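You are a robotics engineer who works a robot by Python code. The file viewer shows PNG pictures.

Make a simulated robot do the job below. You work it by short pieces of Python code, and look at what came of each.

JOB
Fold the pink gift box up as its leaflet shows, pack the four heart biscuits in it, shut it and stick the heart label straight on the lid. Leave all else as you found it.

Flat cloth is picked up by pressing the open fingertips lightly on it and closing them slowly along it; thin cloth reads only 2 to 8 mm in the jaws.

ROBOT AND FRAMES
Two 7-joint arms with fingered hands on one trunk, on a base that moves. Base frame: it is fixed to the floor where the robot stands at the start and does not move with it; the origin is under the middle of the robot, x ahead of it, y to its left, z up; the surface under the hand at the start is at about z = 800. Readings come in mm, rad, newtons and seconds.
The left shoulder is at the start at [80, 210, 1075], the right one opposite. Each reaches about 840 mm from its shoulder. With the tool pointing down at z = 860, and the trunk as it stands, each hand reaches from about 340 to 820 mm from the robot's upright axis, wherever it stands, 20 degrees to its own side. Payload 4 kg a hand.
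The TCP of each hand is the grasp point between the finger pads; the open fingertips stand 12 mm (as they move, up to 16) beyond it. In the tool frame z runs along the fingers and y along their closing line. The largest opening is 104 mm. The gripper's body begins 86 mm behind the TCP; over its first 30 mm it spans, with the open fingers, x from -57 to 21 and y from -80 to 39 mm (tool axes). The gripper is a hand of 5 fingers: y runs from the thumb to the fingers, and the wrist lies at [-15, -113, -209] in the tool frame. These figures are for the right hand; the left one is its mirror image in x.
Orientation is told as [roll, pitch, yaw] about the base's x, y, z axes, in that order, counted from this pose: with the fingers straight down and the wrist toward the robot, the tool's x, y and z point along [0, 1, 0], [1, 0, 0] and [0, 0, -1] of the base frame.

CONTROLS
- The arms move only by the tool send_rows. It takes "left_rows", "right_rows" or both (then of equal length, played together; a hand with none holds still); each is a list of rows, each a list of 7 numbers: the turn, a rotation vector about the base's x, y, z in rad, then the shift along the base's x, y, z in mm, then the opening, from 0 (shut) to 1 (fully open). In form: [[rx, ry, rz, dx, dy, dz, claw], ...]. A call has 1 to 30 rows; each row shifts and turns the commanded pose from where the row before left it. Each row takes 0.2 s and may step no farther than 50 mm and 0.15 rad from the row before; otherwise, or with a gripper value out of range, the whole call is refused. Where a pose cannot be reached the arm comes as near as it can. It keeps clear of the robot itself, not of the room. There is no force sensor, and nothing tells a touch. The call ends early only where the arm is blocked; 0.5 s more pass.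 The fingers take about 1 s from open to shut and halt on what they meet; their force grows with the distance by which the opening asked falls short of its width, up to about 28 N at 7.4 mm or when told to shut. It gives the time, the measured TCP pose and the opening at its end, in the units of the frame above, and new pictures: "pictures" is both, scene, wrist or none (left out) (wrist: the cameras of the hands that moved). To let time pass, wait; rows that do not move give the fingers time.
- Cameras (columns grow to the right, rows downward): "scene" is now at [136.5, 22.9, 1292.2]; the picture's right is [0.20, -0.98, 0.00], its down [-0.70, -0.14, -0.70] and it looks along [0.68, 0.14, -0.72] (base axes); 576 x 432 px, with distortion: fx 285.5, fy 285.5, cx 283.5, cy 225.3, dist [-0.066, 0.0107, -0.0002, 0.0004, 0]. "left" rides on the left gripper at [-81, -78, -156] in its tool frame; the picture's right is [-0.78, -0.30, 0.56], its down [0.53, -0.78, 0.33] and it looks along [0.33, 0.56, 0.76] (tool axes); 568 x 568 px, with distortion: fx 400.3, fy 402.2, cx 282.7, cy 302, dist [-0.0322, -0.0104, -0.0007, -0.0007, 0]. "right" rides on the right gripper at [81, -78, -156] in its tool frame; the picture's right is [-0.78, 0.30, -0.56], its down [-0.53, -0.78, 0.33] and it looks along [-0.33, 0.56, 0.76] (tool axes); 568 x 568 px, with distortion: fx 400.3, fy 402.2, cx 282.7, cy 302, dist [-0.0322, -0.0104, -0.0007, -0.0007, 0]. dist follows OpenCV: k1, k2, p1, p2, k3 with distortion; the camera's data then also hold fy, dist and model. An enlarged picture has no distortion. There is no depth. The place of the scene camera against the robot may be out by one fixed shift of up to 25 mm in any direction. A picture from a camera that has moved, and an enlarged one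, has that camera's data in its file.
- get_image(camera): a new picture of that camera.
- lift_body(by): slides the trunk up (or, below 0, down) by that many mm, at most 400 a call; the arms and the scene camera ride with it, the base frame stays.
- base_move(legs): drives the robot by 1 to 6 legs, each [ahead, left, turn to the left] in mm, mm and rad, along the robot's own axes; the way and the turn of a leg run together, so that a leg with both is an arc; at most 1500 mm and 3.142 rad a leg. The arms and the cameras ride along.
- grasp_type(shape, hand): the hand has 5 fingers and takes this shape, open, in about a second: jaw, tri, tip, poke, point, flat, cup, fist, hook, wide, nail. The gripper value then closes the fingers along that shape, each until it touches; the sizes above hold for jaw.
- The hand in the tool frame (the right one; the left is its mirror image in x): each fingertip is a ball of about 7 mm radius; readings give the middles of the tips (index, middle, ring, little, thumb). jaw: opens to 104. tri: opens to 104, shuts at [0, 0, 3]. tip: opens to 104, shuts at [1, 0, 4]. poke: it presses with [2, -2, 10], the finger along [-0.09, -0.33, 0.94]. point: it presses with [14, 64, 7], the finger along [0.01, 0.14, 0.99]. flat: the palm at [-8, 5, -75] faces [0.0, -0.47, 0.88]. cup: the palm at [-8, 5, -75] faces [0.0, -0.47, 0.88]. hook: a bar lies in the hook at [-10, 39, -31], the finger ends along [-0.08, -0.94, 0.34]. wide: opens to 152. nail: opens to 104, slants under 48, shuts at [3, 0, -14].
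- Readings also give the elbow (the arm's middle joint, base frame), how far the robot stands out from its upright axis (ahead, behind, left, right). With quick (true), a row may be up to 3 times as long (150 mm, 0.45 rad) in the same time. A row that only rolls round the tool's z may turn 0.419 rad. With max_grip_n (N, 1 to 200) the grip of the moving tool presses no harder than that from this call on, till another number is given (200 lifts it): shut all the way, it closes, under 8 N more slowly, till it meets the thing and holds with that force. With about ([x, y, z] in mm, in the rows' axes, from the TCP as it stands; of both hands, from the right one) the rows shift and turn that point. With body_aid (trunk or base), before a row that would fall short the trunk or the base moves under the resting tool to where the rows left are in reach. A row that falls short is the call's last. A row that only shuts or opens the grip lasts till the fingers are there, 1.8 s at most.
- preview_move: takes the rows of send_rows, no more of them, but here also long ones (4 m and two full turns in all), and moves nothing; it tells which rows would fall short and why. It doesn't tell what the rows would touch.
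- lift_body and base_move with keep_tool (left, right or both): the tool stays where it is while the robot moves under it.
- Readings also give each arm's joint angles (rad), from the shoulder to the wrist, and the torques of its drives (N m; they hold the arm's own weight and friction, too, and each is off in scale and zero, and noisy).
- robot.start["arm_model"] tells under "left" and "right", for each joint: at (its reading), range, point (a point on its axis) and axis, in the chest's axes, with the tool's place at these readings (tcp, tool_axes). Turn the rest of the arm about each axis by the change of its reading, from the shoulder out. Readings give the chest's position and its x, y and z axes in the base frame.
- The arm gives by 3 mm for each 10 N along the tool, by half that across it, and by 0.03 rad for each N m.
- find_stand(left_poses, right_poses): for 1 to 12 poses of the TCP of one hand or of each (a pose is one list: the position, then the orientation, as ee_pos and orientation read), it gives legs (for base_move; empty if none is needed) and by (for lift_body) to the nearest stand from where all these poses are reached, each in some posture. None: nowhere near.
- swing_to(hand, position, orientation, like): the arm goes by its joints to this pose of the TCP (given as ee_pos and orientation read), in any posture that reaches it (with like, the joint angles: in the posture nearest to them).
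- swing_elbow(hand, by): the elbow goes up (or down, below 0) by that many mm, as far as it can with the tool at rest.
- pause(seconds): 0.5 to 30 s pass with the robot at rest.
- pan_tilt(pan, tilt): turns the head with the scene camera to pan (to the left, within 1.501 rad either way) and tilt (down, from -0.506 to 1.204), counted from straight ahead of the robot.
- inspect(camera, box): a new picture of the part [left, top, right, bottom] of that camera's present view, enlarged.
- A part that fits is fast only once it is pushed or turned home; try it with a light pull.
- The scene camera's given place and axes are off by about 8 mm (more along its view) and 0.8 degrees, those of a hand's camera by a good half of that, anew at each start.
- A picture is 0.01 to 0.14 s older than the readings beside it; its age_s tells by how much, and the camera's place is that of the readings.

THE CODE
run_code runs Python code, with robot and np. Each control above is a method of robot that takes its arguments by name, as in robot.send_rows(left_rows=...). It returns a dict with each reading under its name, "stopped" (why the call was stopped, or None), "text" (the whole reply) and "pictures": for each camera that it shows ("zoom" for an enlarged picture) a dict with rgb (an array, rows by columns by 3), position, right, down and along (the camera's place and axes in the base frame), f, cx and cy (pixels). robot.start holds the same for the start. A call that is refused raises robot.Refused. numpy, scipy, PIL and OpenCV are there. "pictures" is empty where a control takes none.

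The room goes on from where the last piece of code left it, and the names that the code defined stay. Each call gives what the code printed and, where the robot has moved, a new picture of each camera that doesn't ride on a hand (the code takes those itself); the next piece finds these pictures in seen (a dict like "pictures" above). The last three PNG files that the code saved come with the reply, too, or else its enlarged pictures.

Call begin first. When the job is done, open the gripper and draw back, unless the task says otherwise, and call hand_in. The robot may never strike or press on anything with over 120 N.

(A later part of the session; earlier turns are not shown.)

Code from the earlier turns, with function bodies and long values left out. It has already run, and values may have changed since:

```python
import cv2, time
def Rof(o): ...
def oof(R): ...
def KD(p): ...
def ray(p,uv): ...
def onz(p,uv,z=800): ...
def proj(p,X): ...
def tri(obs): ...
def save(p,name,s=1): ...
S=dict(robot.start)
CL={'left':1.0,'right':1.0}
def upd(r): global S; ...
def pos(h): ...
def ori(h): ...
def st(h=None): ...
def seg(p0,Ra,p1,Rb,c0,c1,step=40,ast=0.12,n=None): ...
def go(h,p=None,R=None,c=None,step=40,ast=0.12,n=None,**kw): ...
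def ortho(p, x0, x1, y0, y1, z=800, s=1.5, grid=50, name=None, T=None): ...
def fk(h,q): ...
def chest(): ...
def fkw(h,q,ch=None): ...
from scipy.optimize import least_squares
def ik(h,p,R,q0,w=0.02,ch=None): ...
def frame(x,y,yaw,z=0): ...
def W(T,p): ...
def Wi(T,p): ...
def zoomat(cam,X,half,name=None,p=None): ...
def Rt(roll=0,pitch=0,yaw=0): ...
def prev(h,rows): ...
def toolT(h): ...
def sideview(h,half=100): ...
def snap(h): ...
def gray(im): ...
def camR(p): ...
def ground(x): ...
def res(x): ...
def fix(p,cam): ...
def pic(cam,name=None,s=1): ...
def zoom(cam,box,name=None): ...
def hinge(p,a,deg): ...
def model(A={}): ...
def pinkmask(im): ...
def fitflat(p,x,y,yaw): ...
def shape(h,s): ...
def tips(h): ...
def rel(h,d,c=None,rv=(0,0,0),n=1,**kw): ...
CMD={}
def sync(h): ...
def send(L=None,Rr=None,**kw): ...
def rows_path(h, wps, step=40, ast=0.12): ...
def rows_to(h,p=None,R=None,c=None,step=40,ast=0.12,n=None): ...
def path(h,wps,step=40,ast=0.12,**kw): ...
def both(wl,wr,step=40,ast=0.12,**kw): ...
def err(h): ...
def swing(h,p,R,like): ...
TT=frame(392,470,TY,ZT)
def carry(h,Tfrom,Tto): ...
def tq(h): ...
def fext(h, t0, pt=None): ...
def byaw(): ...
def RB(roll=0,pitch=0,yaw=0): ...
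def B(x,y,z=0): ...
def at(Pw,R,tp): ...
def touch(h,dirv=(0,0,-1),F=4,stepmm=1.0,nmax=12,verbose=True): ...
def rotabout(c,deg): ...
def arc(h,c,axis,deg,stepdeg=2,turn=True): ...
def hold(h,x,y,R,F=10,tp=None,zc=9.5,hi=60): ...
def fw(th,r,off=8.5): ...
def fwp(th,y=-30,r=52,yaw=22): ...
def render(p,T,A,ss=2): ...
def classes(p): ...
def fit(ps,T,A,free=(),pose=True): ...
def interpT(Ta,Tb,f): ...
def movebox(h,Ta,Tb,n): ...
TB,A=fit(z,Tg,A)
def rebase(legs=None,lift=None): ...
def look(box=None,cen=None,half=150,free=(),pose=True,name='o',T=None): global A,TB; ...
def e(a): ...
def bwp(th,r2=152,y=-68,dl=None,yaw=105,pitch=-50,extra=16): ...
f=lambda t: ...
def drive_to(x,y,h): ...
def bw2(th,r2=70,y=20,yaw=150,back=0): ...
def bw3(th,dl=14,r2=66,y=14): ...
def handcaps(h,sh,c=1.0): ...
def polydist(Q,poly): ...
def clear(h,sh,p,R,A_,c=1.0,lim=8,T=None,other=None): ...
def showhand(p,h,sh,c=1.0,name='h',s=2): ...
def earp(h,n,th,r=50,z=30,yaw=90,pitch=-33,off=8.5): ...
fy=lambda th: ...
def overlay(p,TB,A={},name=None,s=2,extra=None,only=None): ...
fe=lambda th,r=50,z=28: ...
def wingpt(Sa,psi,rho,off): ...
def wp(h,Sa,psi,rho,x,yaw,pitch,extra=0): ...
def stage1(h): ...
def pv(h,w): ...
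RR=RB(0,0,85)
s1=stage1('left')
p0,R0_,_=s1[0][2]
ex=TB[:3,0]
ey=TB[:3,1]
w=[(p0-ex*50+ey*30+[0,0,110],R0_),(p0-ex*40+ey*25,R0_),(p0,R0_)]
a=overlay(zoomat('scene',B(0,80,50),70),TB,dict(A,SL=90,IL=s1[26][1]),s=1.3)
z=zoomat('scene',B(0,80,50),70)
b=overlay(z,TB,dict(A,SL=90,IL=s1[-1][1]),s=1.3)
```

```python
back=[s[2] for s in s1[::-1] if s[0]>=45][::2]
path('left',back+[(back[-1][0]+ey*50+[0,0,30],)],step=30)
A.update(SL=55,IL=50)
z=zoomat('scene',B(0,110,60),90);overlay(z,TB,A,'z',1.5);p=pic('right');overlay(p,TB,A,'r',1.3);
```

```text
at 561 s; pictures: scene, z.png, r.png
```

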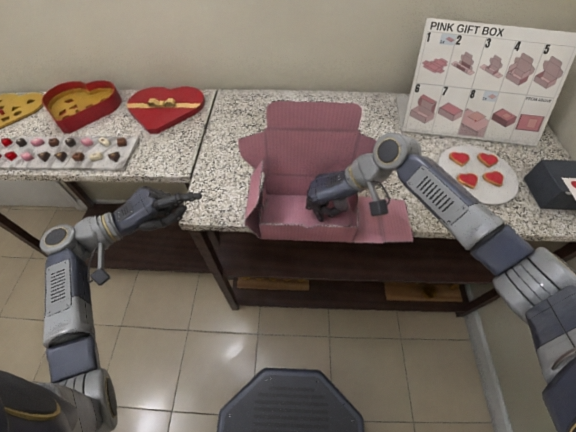

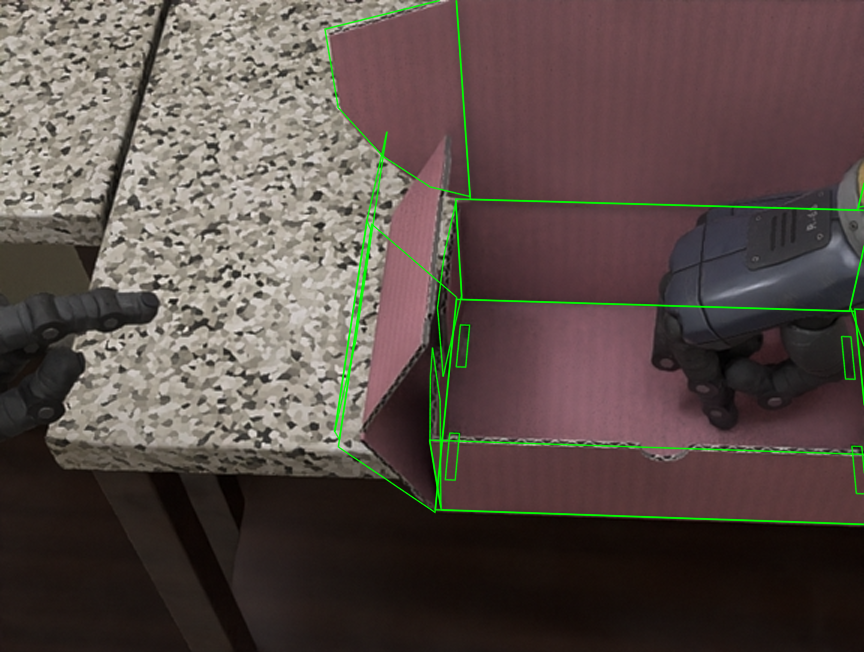

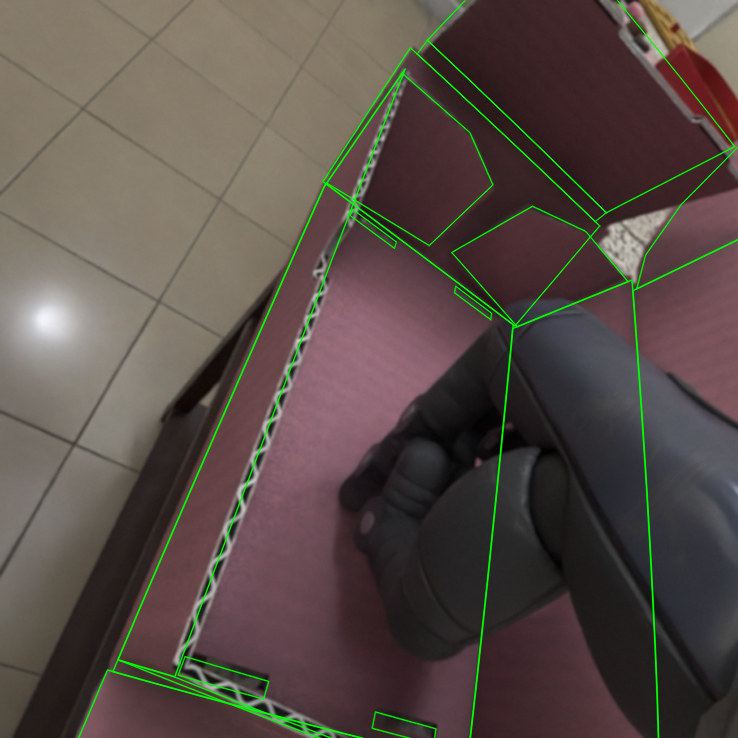

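```python
def fitpts(obs,A_,free,T=None):
    T=TB if T is None else T
    def f(v):
        M=model(dict(A_,**dict(zip(free,v))));return np.concatenate([proj(p,W(T,M[n][i]))[0]-np.array(uv) for p,n,i,uv in obs])
    r=least_squares(f,[A_.get(k,0) for k in free]);print({k:round(float(x),1) for k,x in zip(free,r.x)},np.round(r.fun,1));return dict(A_,**dict(zip(free,map(float,r.x))))
u=lambda x,y,s=1.5:((x+.5)/s-.5,(y+.5)/s-.5)
A=fitpts([(z,'SL',1,u(365,437)),(z,'IL',1,u(430,342)),(z,'IL',2,u(448,133))],A,['SL','IL'])
def jawpose(h,th,fi,x=-12):
    # th, fi: (y,z) of thumb and finger tip centres, y outward
    t=1 if h=='left' else -1;d=fi-th;L=np.linalg.norm(d);pitch=-np.degrees(np.arctan2(d[1],-d[0]))
    R=RB(0,pitch,-90*t);m=(th+fi)/2
    return (at(B(x,t*m[0],m[1]),R,[0,0,3.3]),R,float(np.clip((L/2-7.2)/52,0,1)))
def thp(Sa,r,off=8.5): return np.array([108.5,0])+r*e(Sa)+off*e(Sa-90)
def stage2(h,S0=65,psi0=57):
    out=[]
    for Sa in np.linspace(S0-8,90,6):
        th=thp(Sa,50);L=np.interp(Sa,[S0-8,90],[108,88]);fi=th+L*e(135)
        out.append((Sa,psi0,jawpose(h,th,fi)))
    for psi in list(range(int(psi0),180,6))+[180]:
        th=thp(90,np.interp(psi,[60,120,150,180],[50,52,40,24]));fi=wingpt(90,psi,48,8.5)
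        out.append((90,psi,jawpose(h,th,fi)))
    return out
s2=stage2('left',A['SL'],A['IL']);Rh=('right','poke',CMD['right'][0],CMD['right'][1])
for Sa,psi,(p,R,c) in s2[::2]: print(round(Sa),round(psi),round(c,2),np.degrees(oof(R)[1]).round(),clear('left','jaw',p,R,dict(A,SL=max(Sa,A['SL']),IL=psi),c=c,other=Rh,lim=5))
p0,R0_,c0=s2[0][2]
w=[(p0-R0_[:,2]*100,R0_,c0),(p0,R0_,c0)]
pv('left',w+[s[2] for s in s2[::3]])
```

```text
{'SL': 67.2, 'IL': 52.3} [-0.5  1.2 -1.6 -0.2  2.2 -0.8]
59 52 0.9 -45.0 
72 52 0.82 -45.0 SL/thumb:0
84 52 0.75 -45.0 FL/thumb:4 SL/thumb:0 IL/idx:-5 IL/lit:-4 IL/mid:-4 IL/ring:-6
90 52 0.6 -55.0 FL/thumb:-2 SL/thumb:0 IL/idx:-1 IL/mid:-1 IL/ring:3
90 64 0.58 -47.0 FL/thumb:-2 SL/thumb:0 IL/idx:-1 IL/mid:-1 IL/ring:3
90 76 0.56 -38.0 FL/thumb:-2 SL/thumb:0 IL/idx:-1 IL/mid:-1 IL/ring:3
90 88 0.53 -29.0 FL/thumb:-2 SL/thumb:0 IL/idx:-1 IL/mid:-1 IL/ring:3
90 100 0.5 -20.0 FL/thumb:-2 SL/thumb:0 IL/idx:-1 IL/mid:-1 IL/ring:3
90 112 0.47 -11.0 FL/thumb:-2 SL/thumb:0 IL/idx:-0 IL/mid:-0 IL/ring:3
90 124 0.43 -3.0 FL/thumb:-2 SL/thumb:0 IL/idx:-0 IL/mid:-0 IL/ring:3 OTHER mid-idx:29
90 136 0.39 2.0 FL/thumb:-2 SL/thumb:-0 IL/idx:-0 IL/mid:-0 IL/ring:2 OTHER mid-mid:29
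90 148 0.32 6.0 FL/thumb:-2 SL/thumb:-0 IL/idx:-0 IL/mid:-0 IL/ring:2
90 160 0.25 8.0 FL/thumb:-2 SL/thumb:-0 IL/idx:-0 IL/mid:-0 IL/ring:2
90 172 0.16 8.0 FL/thumb:-2 SL/thumb:-0 IL/idx:-0 IL/lit:4 IL/mid:-0 IL/ring:1
90 180 0.09 5.0 FL/thumb:-2 SL/thumb:-0 IL/idx:-0 IL/lit:1 IL/mid:-0 IL/ring:0
every row is in reach
at 561 s; pictures: scene
```

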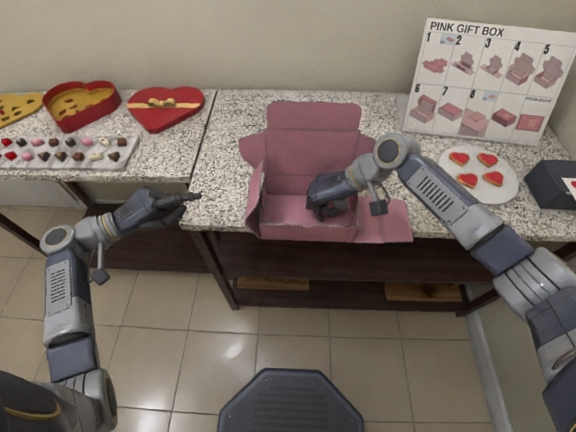

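```python
def stage2(h,S0=65,psi0=57,x=-12):
    out=[]
    for Sa,L in zip(np.linspace(S0-9,90,5),(112,108,103,98,93)):
        th=thp(Sa,50);out.append((Sa,psi0,jawpose(h,th,th+L*e(125),x)))
    Lq=93
    for psi in list(range(int(psi0),178,5))+[180]:
        th=thp(90,np.interp(psi,[60,120,150,180],[50,52,40,24]));fi=wingpt(90,psi,48,8.5)
        L=np.linalg.norm(fi-th)
        if Lq-L>2.2: Lq=min(L,Lq-3.6)
        fi=th+(fi-th)*Lq/L
        out.append((90,psi,jawpose(h,th,fi,x)+(1,)))
    return out
s2=stage2('left',A['SL'],A['IL'])
for Sa,psi,q in s2[:7]: print(round(Sa),round(psi),round(q[2],2),clear('left','jaw',q[0],q[1],dict(A,SL=max(Sa,A['SL']),IL=psi),c=q[2],other=Rh,lim=5))
p0,R0_,c0=s2[0][2]
path('left',[(B(-80,330,140),RB(0,-45,-70))]);shape('left','jaw')
w=[(p0-R0_[:,2]*75+[0,0,25],R0_,c0),(p0,R0_,c0)]
print([clear('left','jaw',p0+(w[0][0]-p0)*f,R0_,A,c=c0) for f in (1,.75,.5,.25,0)])
path('left',w,step=25)
a=zoomat('scene',B(0,110,70),90)['rgb']
path('left',[s[2] for s in s2[1:6]],step=8)
z=zoomat('scene',B(0,110,70),90)
save(np.hstack([cv2.resize(a,None,fx=1.3,fy=1.3),overlay(z,TB,dict(A,SL=90),s=1.3)]),'a');pic('left','l');print([Wi(TB,t) for t in tips('left')])
```

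```text
58 52 0.94 
66 52 0.9 SL/thumb:1
74 52 0.85 SL/thumb:0 IL/idx:4 IL/lit:3 IL/ring:4
82 52 0.8 SL/thumb:0 IL/idx:-4 IL/mid:-4 IL/ring:-2
90 52 0.76 FL/thumb:-2 SL/thumb:0 IL/idx:5 IL/mid:5
90 52 0.6 FL/thumb:-2 SL/thumb:0 IL/idx:-1 IL/mid:-1 IL/ring:3
90 57 0.6 FL/thumb:-2 SL/thumb:0 IL/idx:-0 IL/mid:-0 IL/ring:3
['', '', '', '', 'SL/thumb:8 IL/idx:7 IL/lit:6']
[array([-20. ,  66.9, 128. ]), array([ -2.3,  66.9, 126.7]), array([ 13.6,  70.3, 129. ]), array([ 29. ,  83.7, 136.1]), array([-13.1, 124.1,  46.6])]
at 567 s; pictures: scene, a.png, l.png
```

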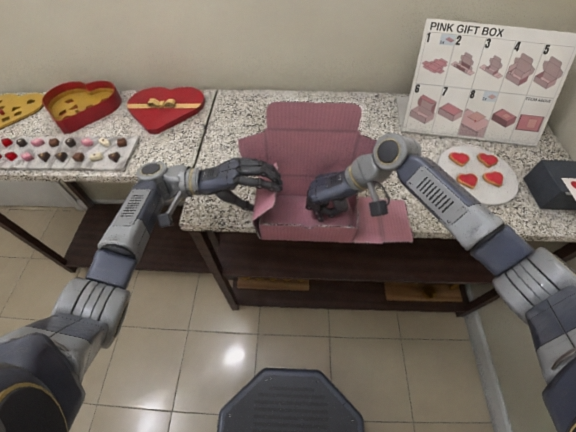

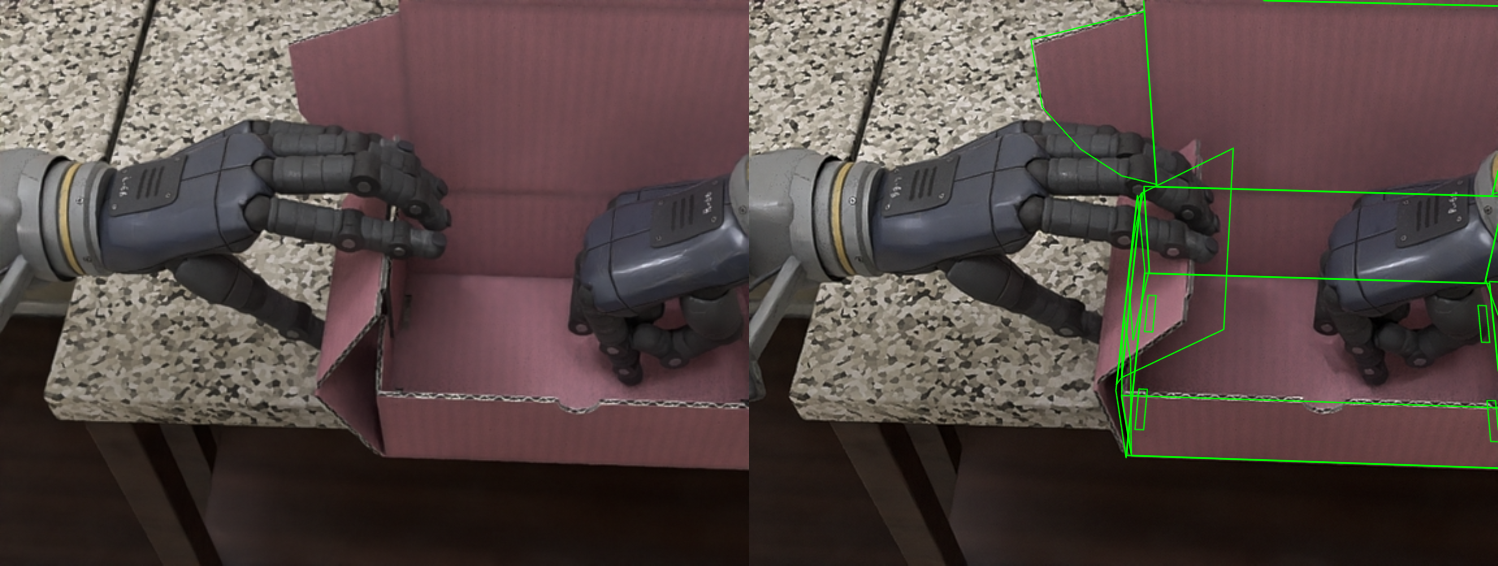

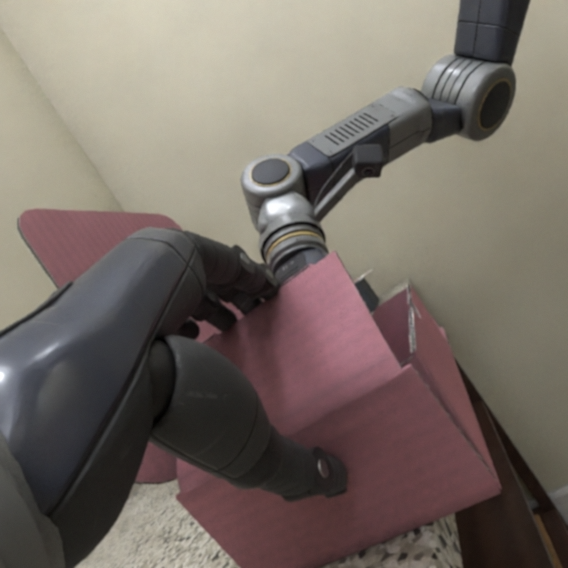

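```python
print(S['left_finger_gap'],S['left_fingertips'])
th=thp(84,50);q1=jawpose('left',th,th+112*e(117))
th=thp(90,50);q2=jawpose('left',th,th+112*e(117))
for q,Sa in ((q1,84),(q2,90)): print(q[2],clear('left','jaw',q[0],q[1],dict(A,SL=Sa),c=q[2],other=Rh,lim=10))
go('left',c=0.93,n=2,max_grip_n=28)
path('left',[q1,q2+(3,)],step=8)
print([Wi(TB,t) for t in tips('left')])
z=zoomat('scene',B(0,110,70),90);a=overlay(z,TB,dict(A,SL=90),s=1.3)
path('left',[s2[5][2][:3]+(5,),(None,None,None,2)])
print([Wi(TB,t) for t in tips('left')],S['left_finger_gap'])
z=zoomat('scene',B(0,110,70),90)
save(np.hstack([a,overlay(z,TB,dict(A,SL=90),s=1.3)]),'a');pic('left','l');
```

```text
90.2 [[-6.0, 52.3, 3.3], [11.7, 51.2, 4.2], [27.6, 51.0, 0.2], [43.1, 49.0, -14.8], [0.5, -47.2, 4.1]]
0.9384615384615381 FL/thumb:4 SL/thumb:0
0.9384615384615386 FL/thumb:-2 SL/thumb:0
[array([-16.6,  67.3, 149. ]), array([ -0.4,  67.7, 150. ]), array([ 16.6,  70.8, 150.4]), array([ 31.4,  86.3, 156.2]), array([-12.9, 117.4,  56.2])]
[array([-18.8,  70.3, 114.4]), array([ -0.6,  69.9, 116.4]), array([ 15.2,  75.2, 116.8]), array([ 30.1,  85.2, 124.3]), array([-11.8, 118.1,  49.6])] 72.1
at 573 s; pictures: scene, a.png, l.png
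```

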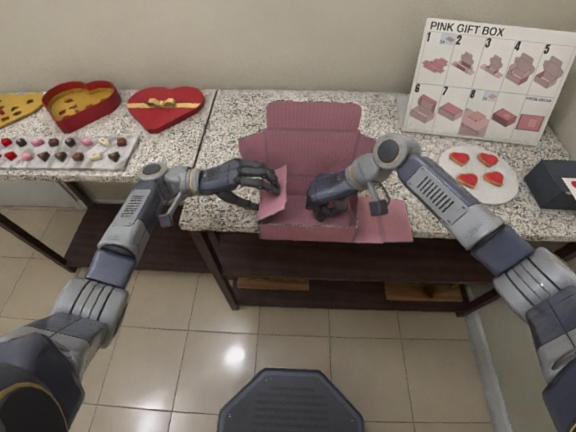

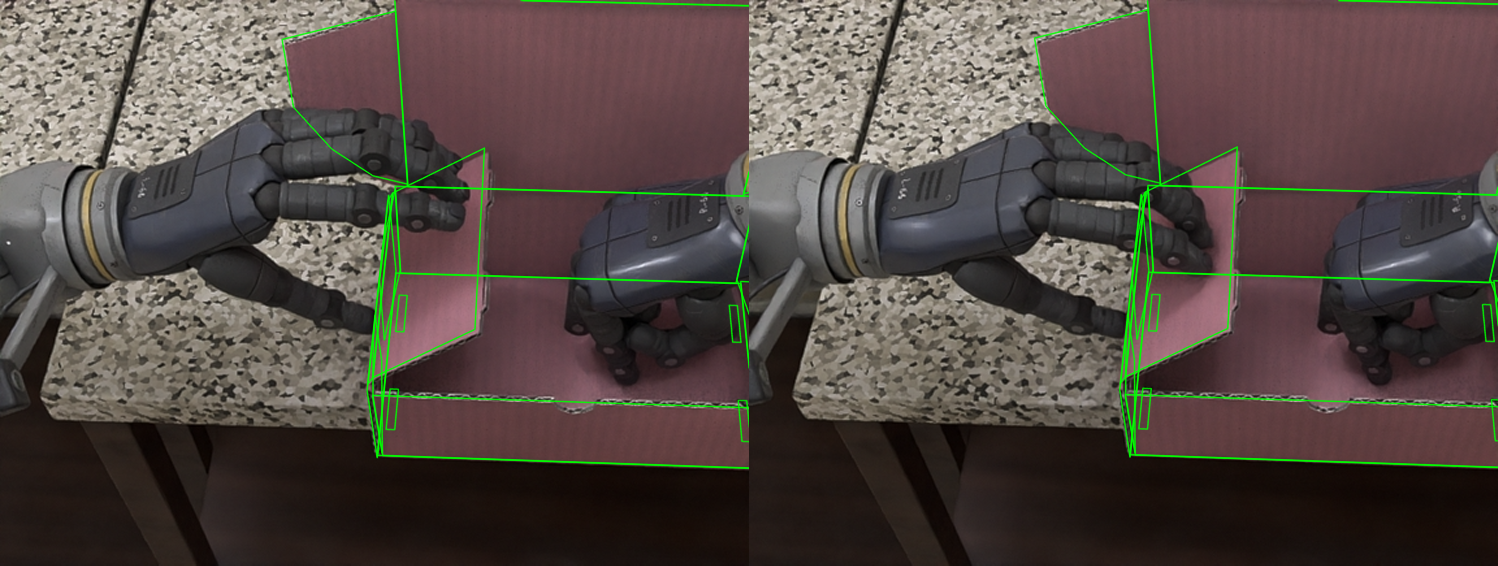

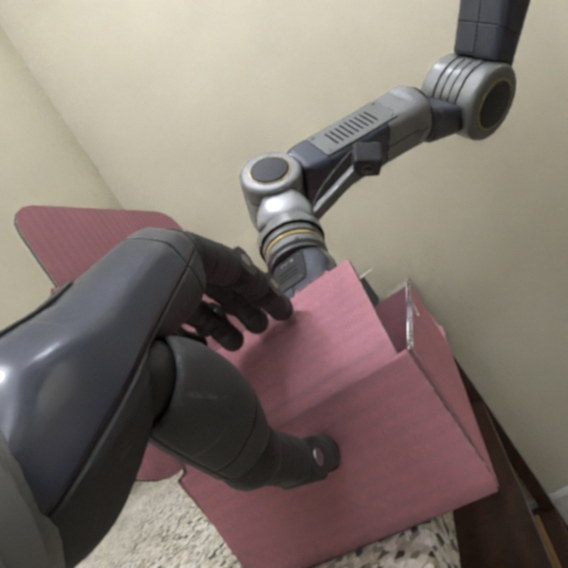

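```python
for i in range(2):
    go('left',n=5);print(CL['left'],S['left_finger_gap'],S['left_fingertips'],err('left'))
path('left',[s[2] for s in s2[6:10]]);print(s2[9][:2],CL['left'],S['left_finger_gap'],[Wi(TB,t) for t in tips('left')])
z=zoomat('scene',B(0,110,70),90);overlay(z,TB,dict(A,SL=90,IL=s2[9][1]),'z',1.5);pic('left','l');
```

```text
0.5976984645786035 62.4 [[-5.9, 37.3, 3.5], [11.1, 39.7, 4.3], [27.1, 39.3, 0.9], [42.8, 40.3, -11.3], [-0.5, -40.2, 3.4]] (array([-0.2,  1. ,  0.9]), array([ 0.2, -0.2,  0.1]))
0.5976984645786035 61.3 [[-5.9, 37.3, 3.5], [11.1, 39.7, 4.3], [27.1, 39.3, 0.9], [42.8, 40.3, -11.3], [0.0, -38.6, 3.0]] (array([-0.1,  1. ,  0.8]), array([ 0.2, -0.2,  0.1]))
(90, 72) 0.5630830799632192 53.9 [array([-17.2,  66.1,  95. ]), array([-0.4, 63.3, 97.9]), array([15.9, 68.9, 97.7]), array([ 31. ,  76.8, 107.7]), array([-11.9, 117.1,  53.6])]
at 577 s; pictures: scene, z.png, l.png
```

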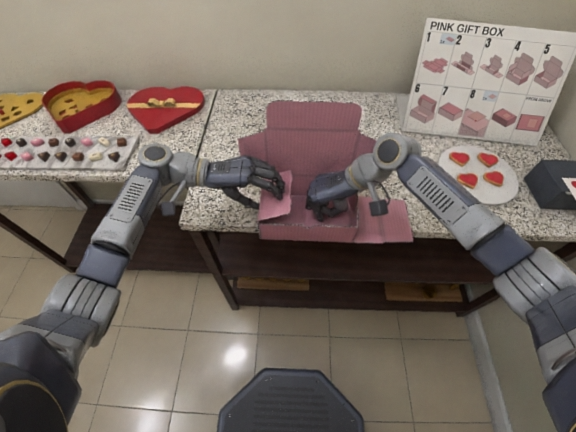

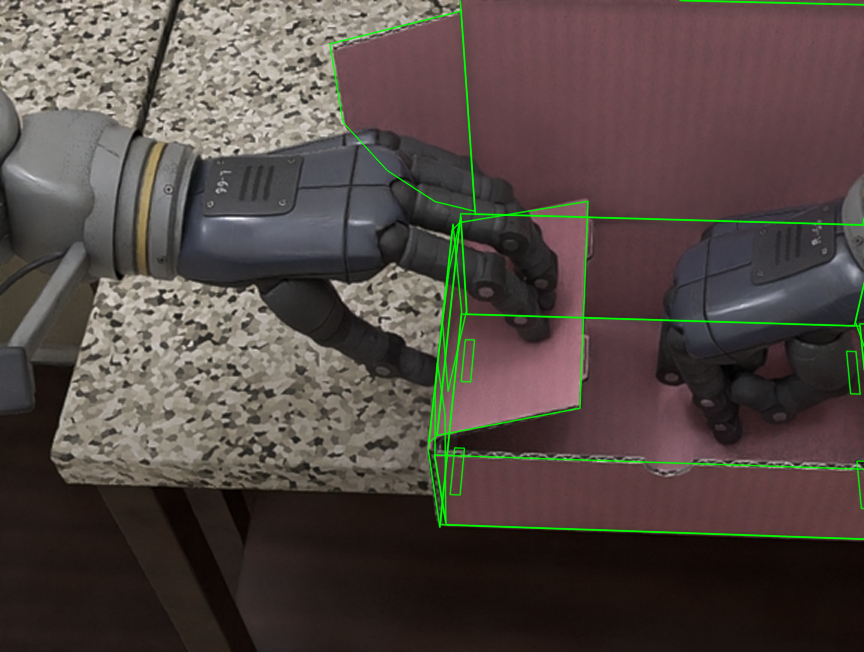

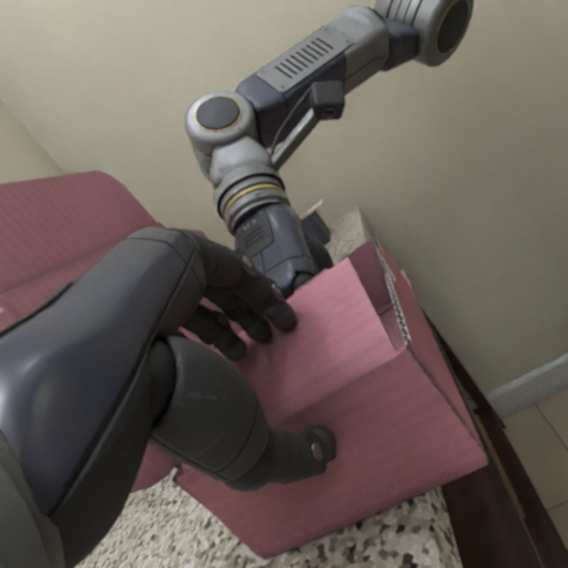

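```python
def slow(q,n=2): return q[:3]+(1,),(None,None,None,n-1)
def roll(h,seq,n=2):
    w=[]
    for s in seq: w+=list(slow(s[2],n))
    path(h,w);print(seq[-1][:2],round(CL[h]*104,1),S[h+'_finger_gap'],np.array([Wi(TB,t) for t in tips(h)])[[0,1,4]].round(0).tolist())
roll('left',s2[10:19])
a=overlay(zoomat('scene',B(0,90,60),70),TB,dict(A,SL=90,IL=s2[18][1]),s=1.3)
roll('left',s2[19:25])
b=overlay(zoomat('scene',B(0,90,60),70),TB,dict(A,SL=90,IL=s2[24][1]),s=1.3)
save(np.hstack([a,b]),'a');pic('left','l');pic('right','r');
```

```text
(90, 117) 47.8 46.8 [[-16.0, 59.0, 62.0], [1.0, 57.0, 61.0], [-11.0, 119.0, 53.0]]
(90, 147) 36.0 32.4 [[-18.0, 73.0, 39.0], [-0.0, 71.0, 38.0], [-12.0, 118.0, 45.0]]
at 584 s; pictures: scene, a.png, l.png, r.png
```

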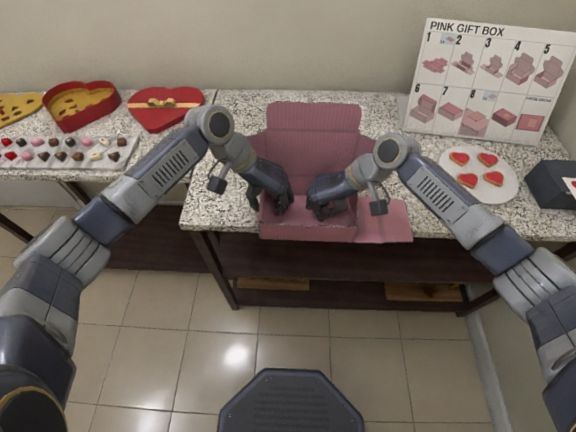

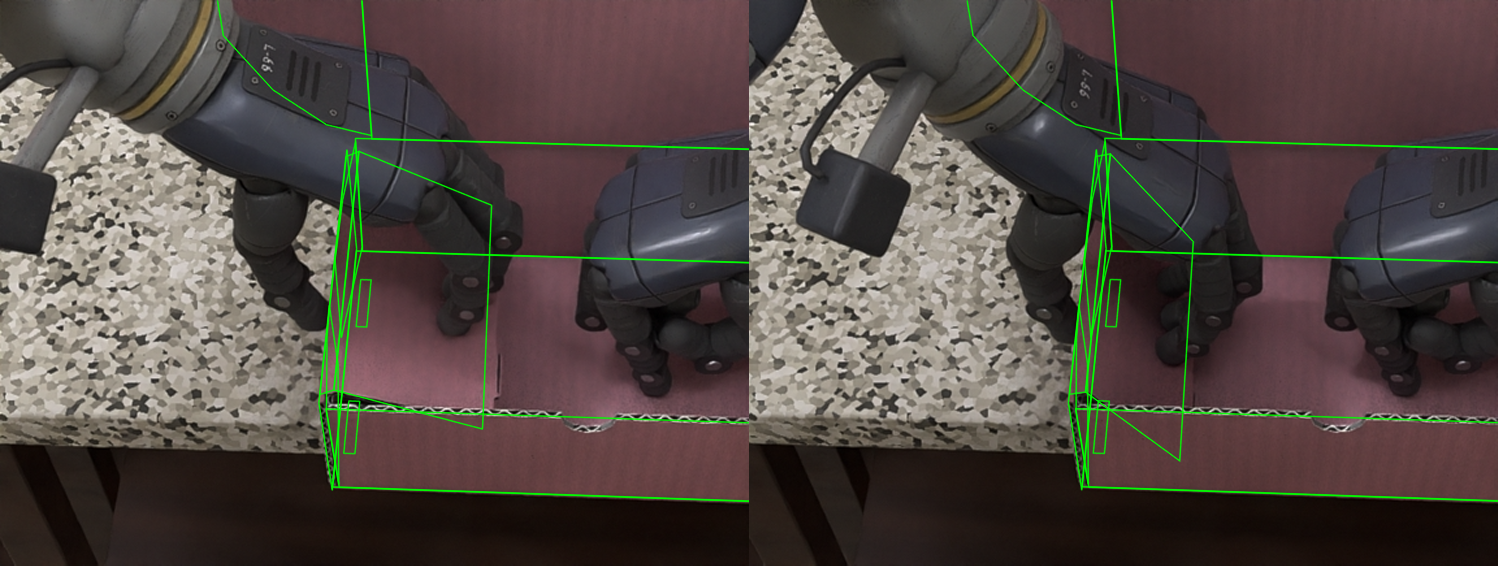

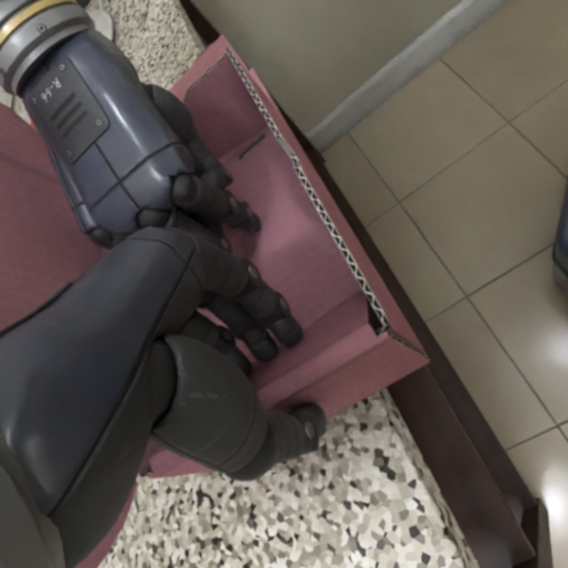

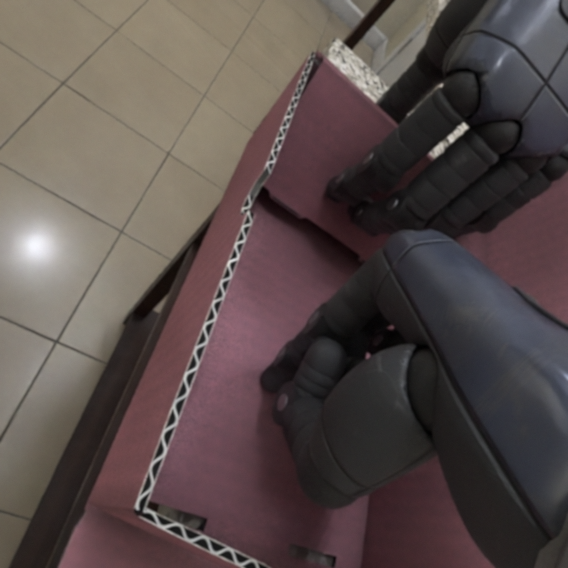

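```python
roll('left',s2[25:],n=3)
a=zoom('right',[200,30,460,290])['rgb']
go('left',c=0.02,n=1);go('left',n=6);print(S['left_finger_gap'],np.array([Wi(TB,t) for t in tips('left')]).round(0))
b=zoom('right',[200,30,460,290])['rgb']
save(np.hstack([a,b]),'a');pic('left','l');overlay(zoomat('scene',B(0,90,60),70),TB,dict(A,SL=90,IL=180),'z',1.5);
```

```text
(90, 180) 8.7 14.1 [[-18.0, 97.0, 29.0], [-2.0, 96.0, 29.0], [-13.0, 116.0, 31.0]]
10.9 [[-19.  98.  29.]
 [ -2.  97.  30.]
 [ 14.  96.  33.]
 [ 30.  95.  44.]
 [-13. 115.  32.]]
at 591 s; pictures: scene, a.png, l.png, z.png
```

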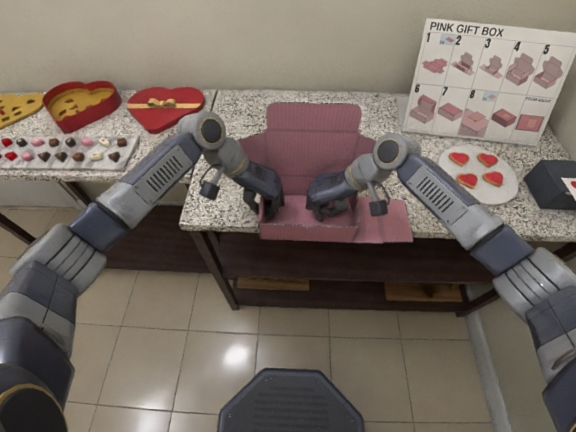

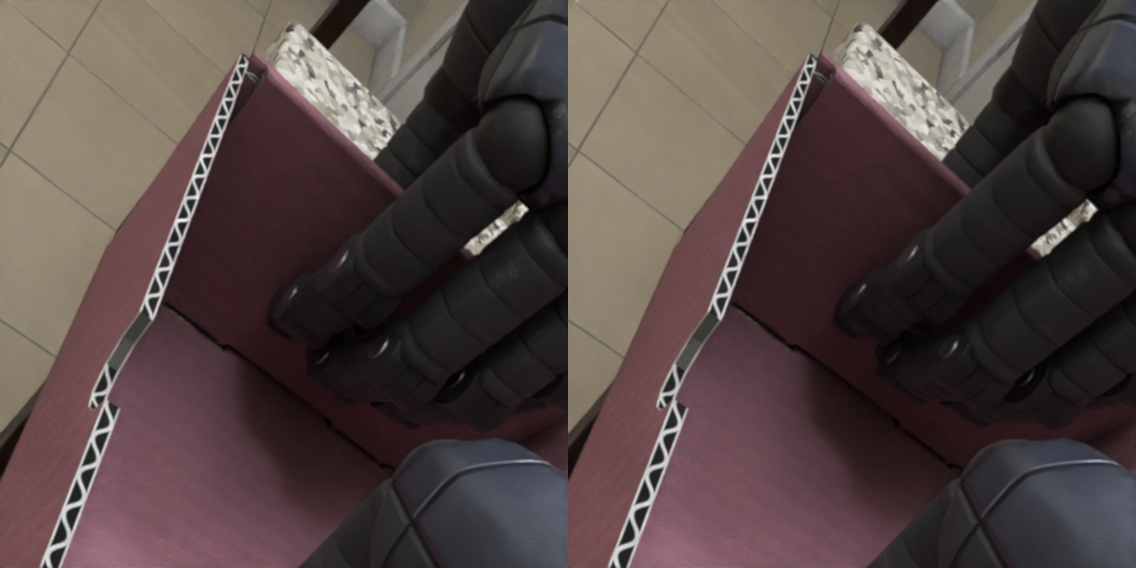

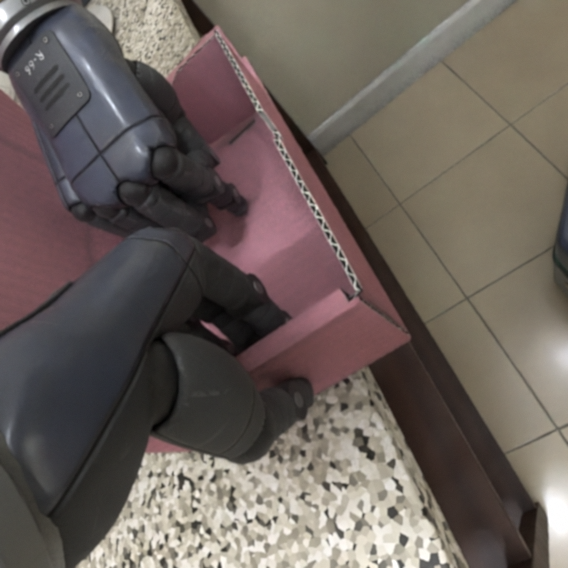

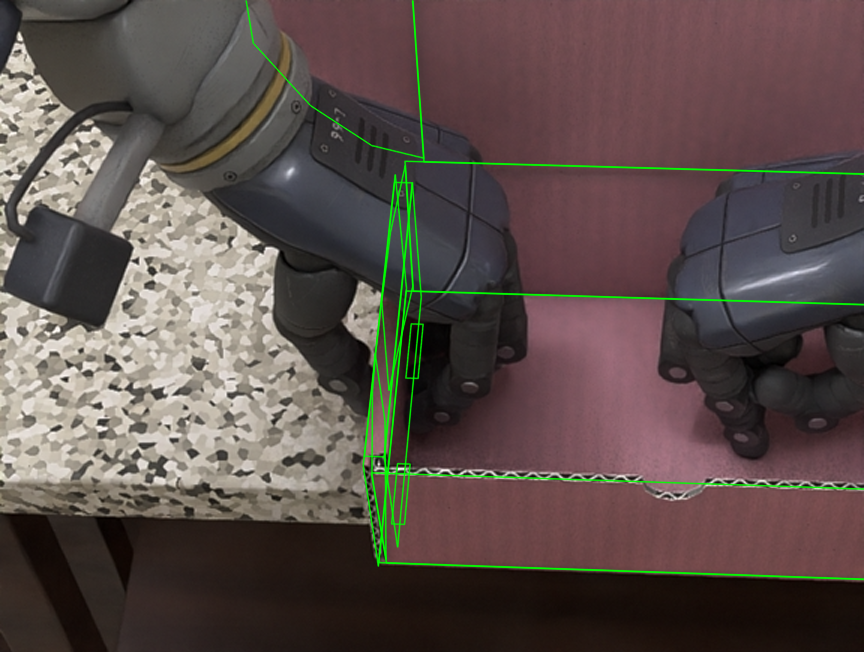

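```python
rel('left',[0,0,-1.5]);go('left',c=0,n=1);go('left',n=3)
go('left',c=0.2,n=4);go('left',c=0.4,n=4);go('left',n=4);print(S['left_finger_gap'])
b=zoom('right',[200,30,460,290],'r');overlay(zoomat('scene',B(0,90,60),70),TB,dict(A,SL=90,IL=180),'z',1.5);
```

```text
40.6
at 597 s; pictures: scene, r.png, z.png
```

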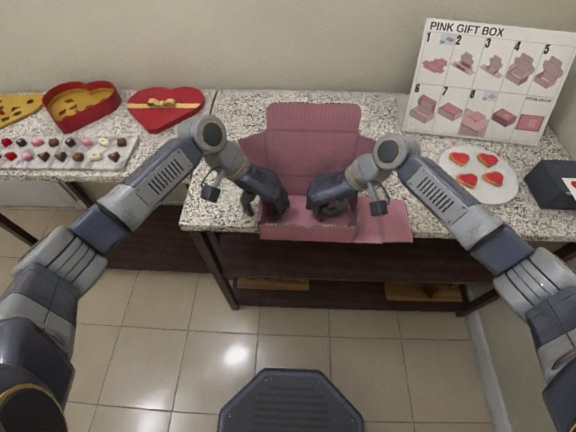

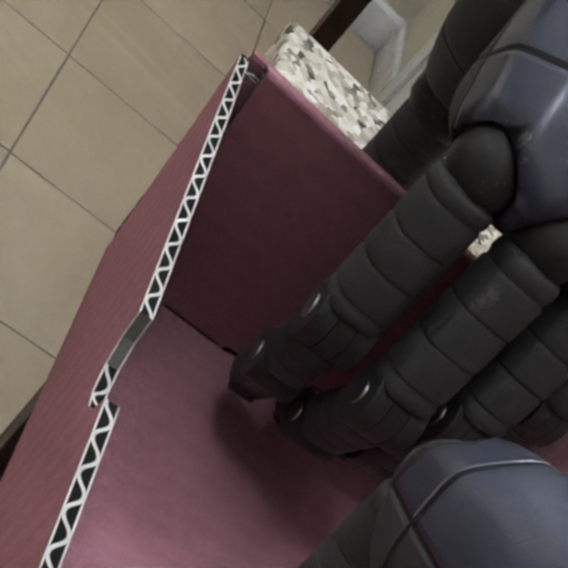

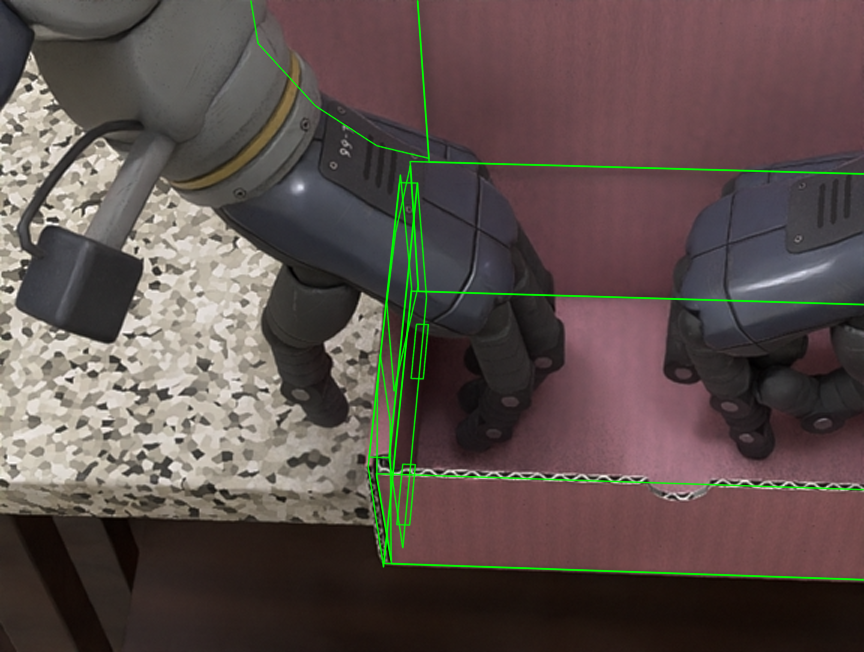

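```python
A.update(SL=90,IL=180,FL=90,BL=90)
path('left',[(CMD['left'][0]+[0,0,75],),(B(-60,250,170),RB(0,0,-80))],step=25)
b=zoom('right',[200,30,460,290],'r')
path('right',[(CMD['right'][0]+[0,0,100],),(B(-100,-280,160),RB(0,-30,65))])
shape('left','poke');shape('right','point')
z=look(cen=B(0,0,60),half=170,free=['B','lid'],name='o');print(Wi(TT,TB[:3,3]))
RL=RB(0,0,-85)
go('left',at(B(-10,33,130),RL,[-1,0,3]),RL)
hold('left',-10,30,RL,F=10)
s1=stage1('right');p0,R0_,_=s1[0][2];ex=TB[:3,0];ey=TB[:3,1]
w=[(p0-ex*50-ey*30+[0,0,110],R0_),(p0-ex*40-ey*25,R0_),(p0,R0_)]
st('right');pv('right',w+[s[2] for s in s1[::3]]);print(Wi(TT,B(-50,-215,0)))
```

```text
pose [426.5 497. ] 5.58 {'B': 82.1, 'lid': 7.5} 1523
[36.8 23.8  1.5]
0 [417.1 525.2 814. ] [-1.9 -0.2  2.1] [-0.4  0.7  1.1]
1 [417.1 525.2 812.7] [-1.6  1.5  1.7] [ 0.4 -0.2 -0.6]
2 [417.1 525.2 811.4] [-1.5  1.8  0.2] [ 0.2 -0.1  1.1]
3 [417.1 525.2 810.1] [-0.9  0.   3.5] [-0.3  0.2  3.1]
4 [417.1 525.2 808.8] [-2.5  1.7  3. ] [-0.9  1.   5.6]
5 [417.1 525.2 807.5] [-2.5  1.6  4.8] [-0.7  0.9  7.7]
6 [417.1 525.2 806.2] [-0.9  0.7  7.4] [-2.1 -0.2 12.7]
right [354.  206.8 961.8] [0.001, -0.522, 1.228] gap 0.0 q [1.42, 0.76, -0.97, 1.53, 1.81, -1.62, -1.19] elb [29.4, 63.6, 964.6]
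every row is in reach
[ -11.6 -191.6    1.5]
at 614 s; pictures: scene, r.png, o.png
```

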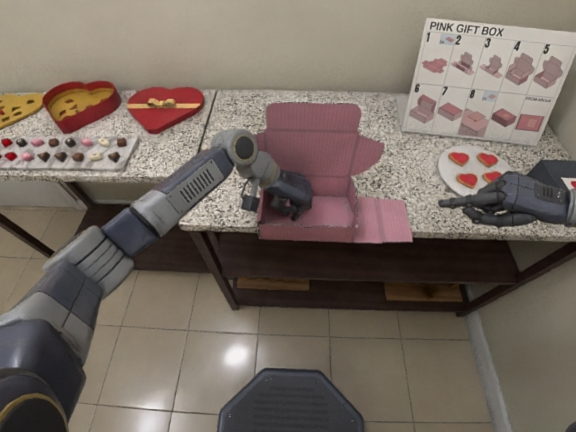

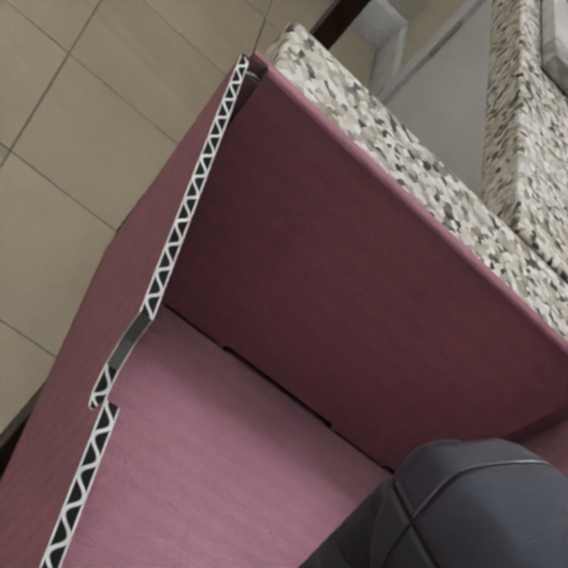

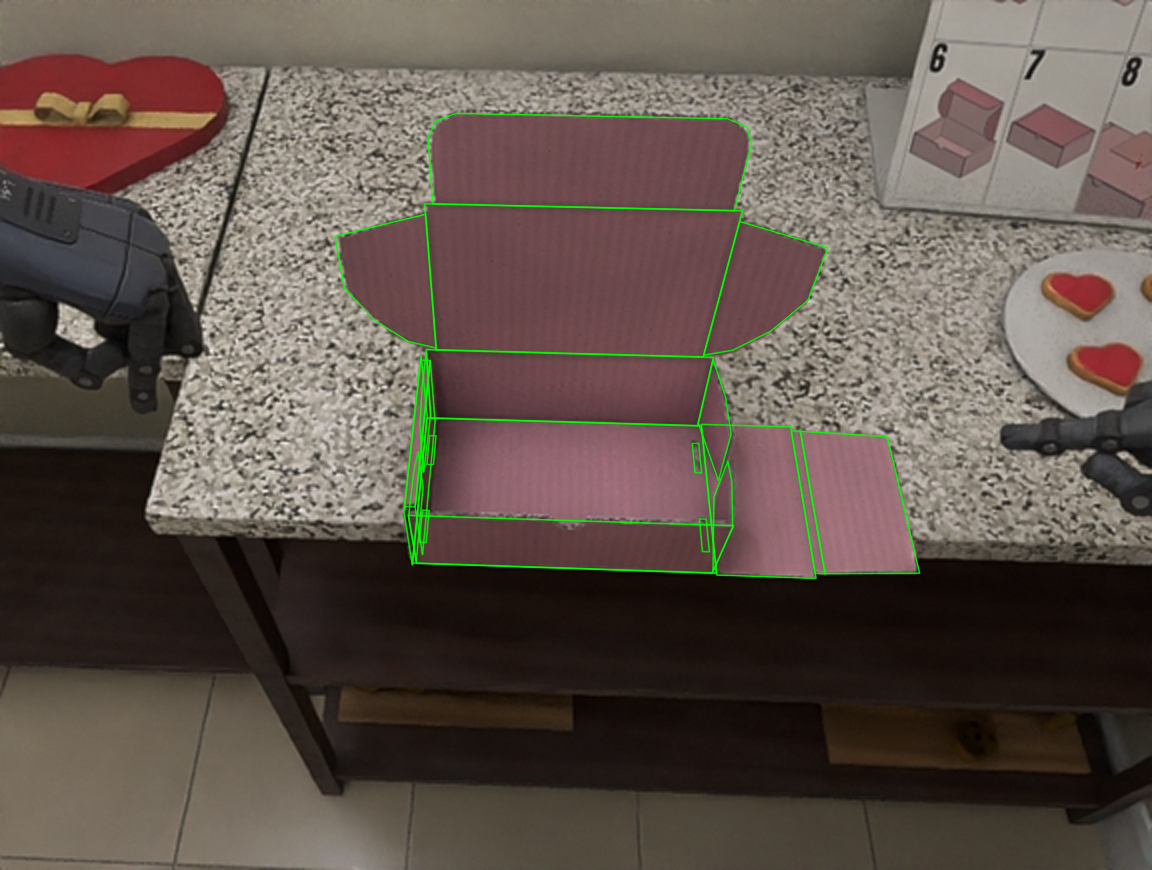

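```python
path('right',w,step=30);print(Wi(TB,tips('right')[0]))
path('right',[s[2] for s in s1[:20]])
a=overlay(zoomat('scene',B(0,-100,50),90),TB,dict(A,SR=s1[19][0],IR=s1[19][1],BR=90,FR=90),s=1.3)
save(a,'a');overlay(pic('left'),TB,dict(A,SR=90,IR=21,BR=90,FR=90),'r',1.3);st('right')
```

```text
[ -52.6 -213.8  -27.3]
right [423.9 341.9 883.4] [-0.003, -0.611, 1.495] gap 0.0 q [0.85, 0.72, -0.84, 1.11, 1.77, -1.52, -1.49] elb [121.5, 123.4, 956.5]
at 622 s; pictures: scene, a.png, r.png
```

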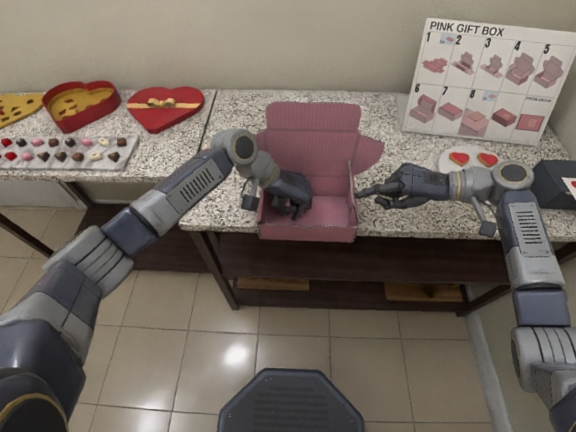

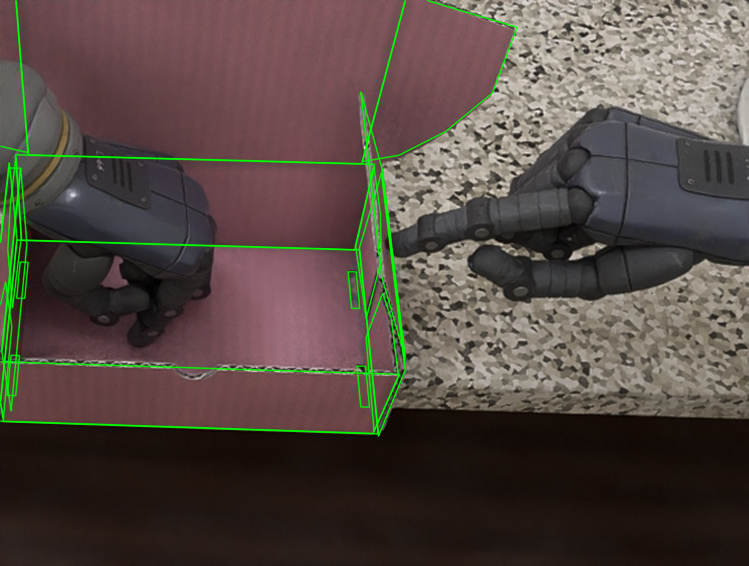

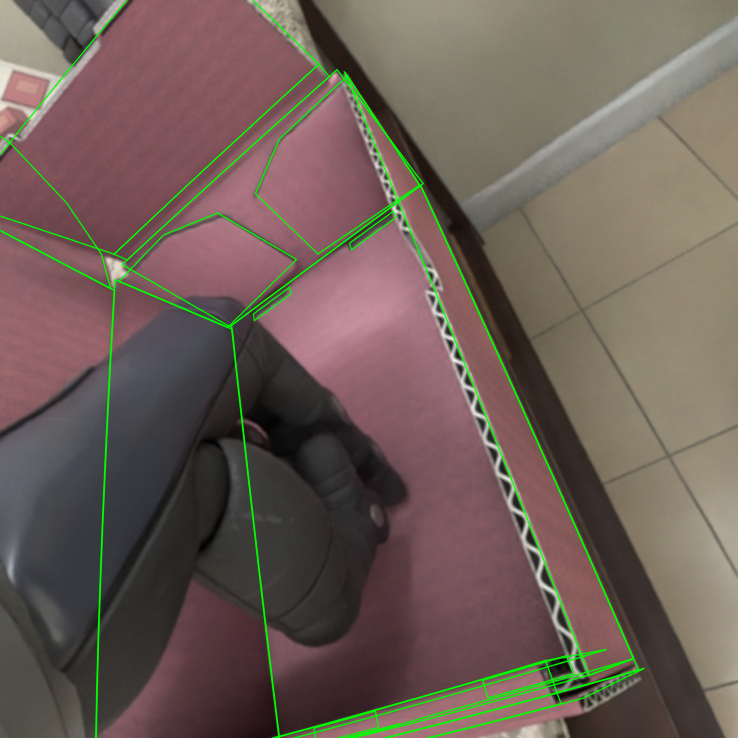

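```python
path('right',[s[2] for s in s1[20:]])
a=overlay(zoomat('scene',B(0,-80,50),70),TB,dict(A,SR=90,IR=112),s=1.3)
back=[s[2] for s in s1[::-1] if s[0]>=52][::2]
path('right',back+[(back[-1][0]-ey*50+[0,0,40],)],step=30)
path('right',[(B(-80,-330,160),RB(0,-45,70))]);shape('right','jaw')
A.update(SR=67,IR=52)
z=zoomat('scene',B(0,-110,60),90);save(np.hstack([a,overlay(z,TB,A,s=1.3)]),'a')
def stage2a(h,S0=67,psi0=52,x=-12):
    out=[]
    for Sa,ang in zip(np.linspace(S0-9,90,5),(123,120,117,117,117)):
        th=thp(Sa,50);out.append((Sa,psi0,jawpose(h,th,th+112*e(ang),x)))
    return out
s2a=stage2a('right');s2=stage2('right',67,52);Lh=('left','poke',CMD['left'][0],CMD['left'][1])
for Sa,psi,q in s2a: print(round(Sa),round(q[2],2),clear('right','jaw',q[0],q[1],dict(A,SR=max(Sa,A['SR']),IR=psi),c=q[2],other=Lh,lim=10))
p0,R0_,c0=s2a[0][2]
w=[(p0-R0_[:,2]*75+[0,0,25],R0_,c0),(p0,R0_,c0)]
pv('right',w+[s[2] for s in s2a]+[s[2] for s in s2[5::3]])
```

```text
58 0.94 SR/thumb:8 IR/idx:7 IR/lit:5 IR/mid:10 IR/ring:8
66 0.94 SR/thumb:1
74 0.94 SR/thumb:0
82 0.94 FR/thumb:5 SR/thumb:0
90 0.94 FR/thumb:-2 SR/thumb:0
every row is in reach
at 632 s; pictures: scene, a.png
```

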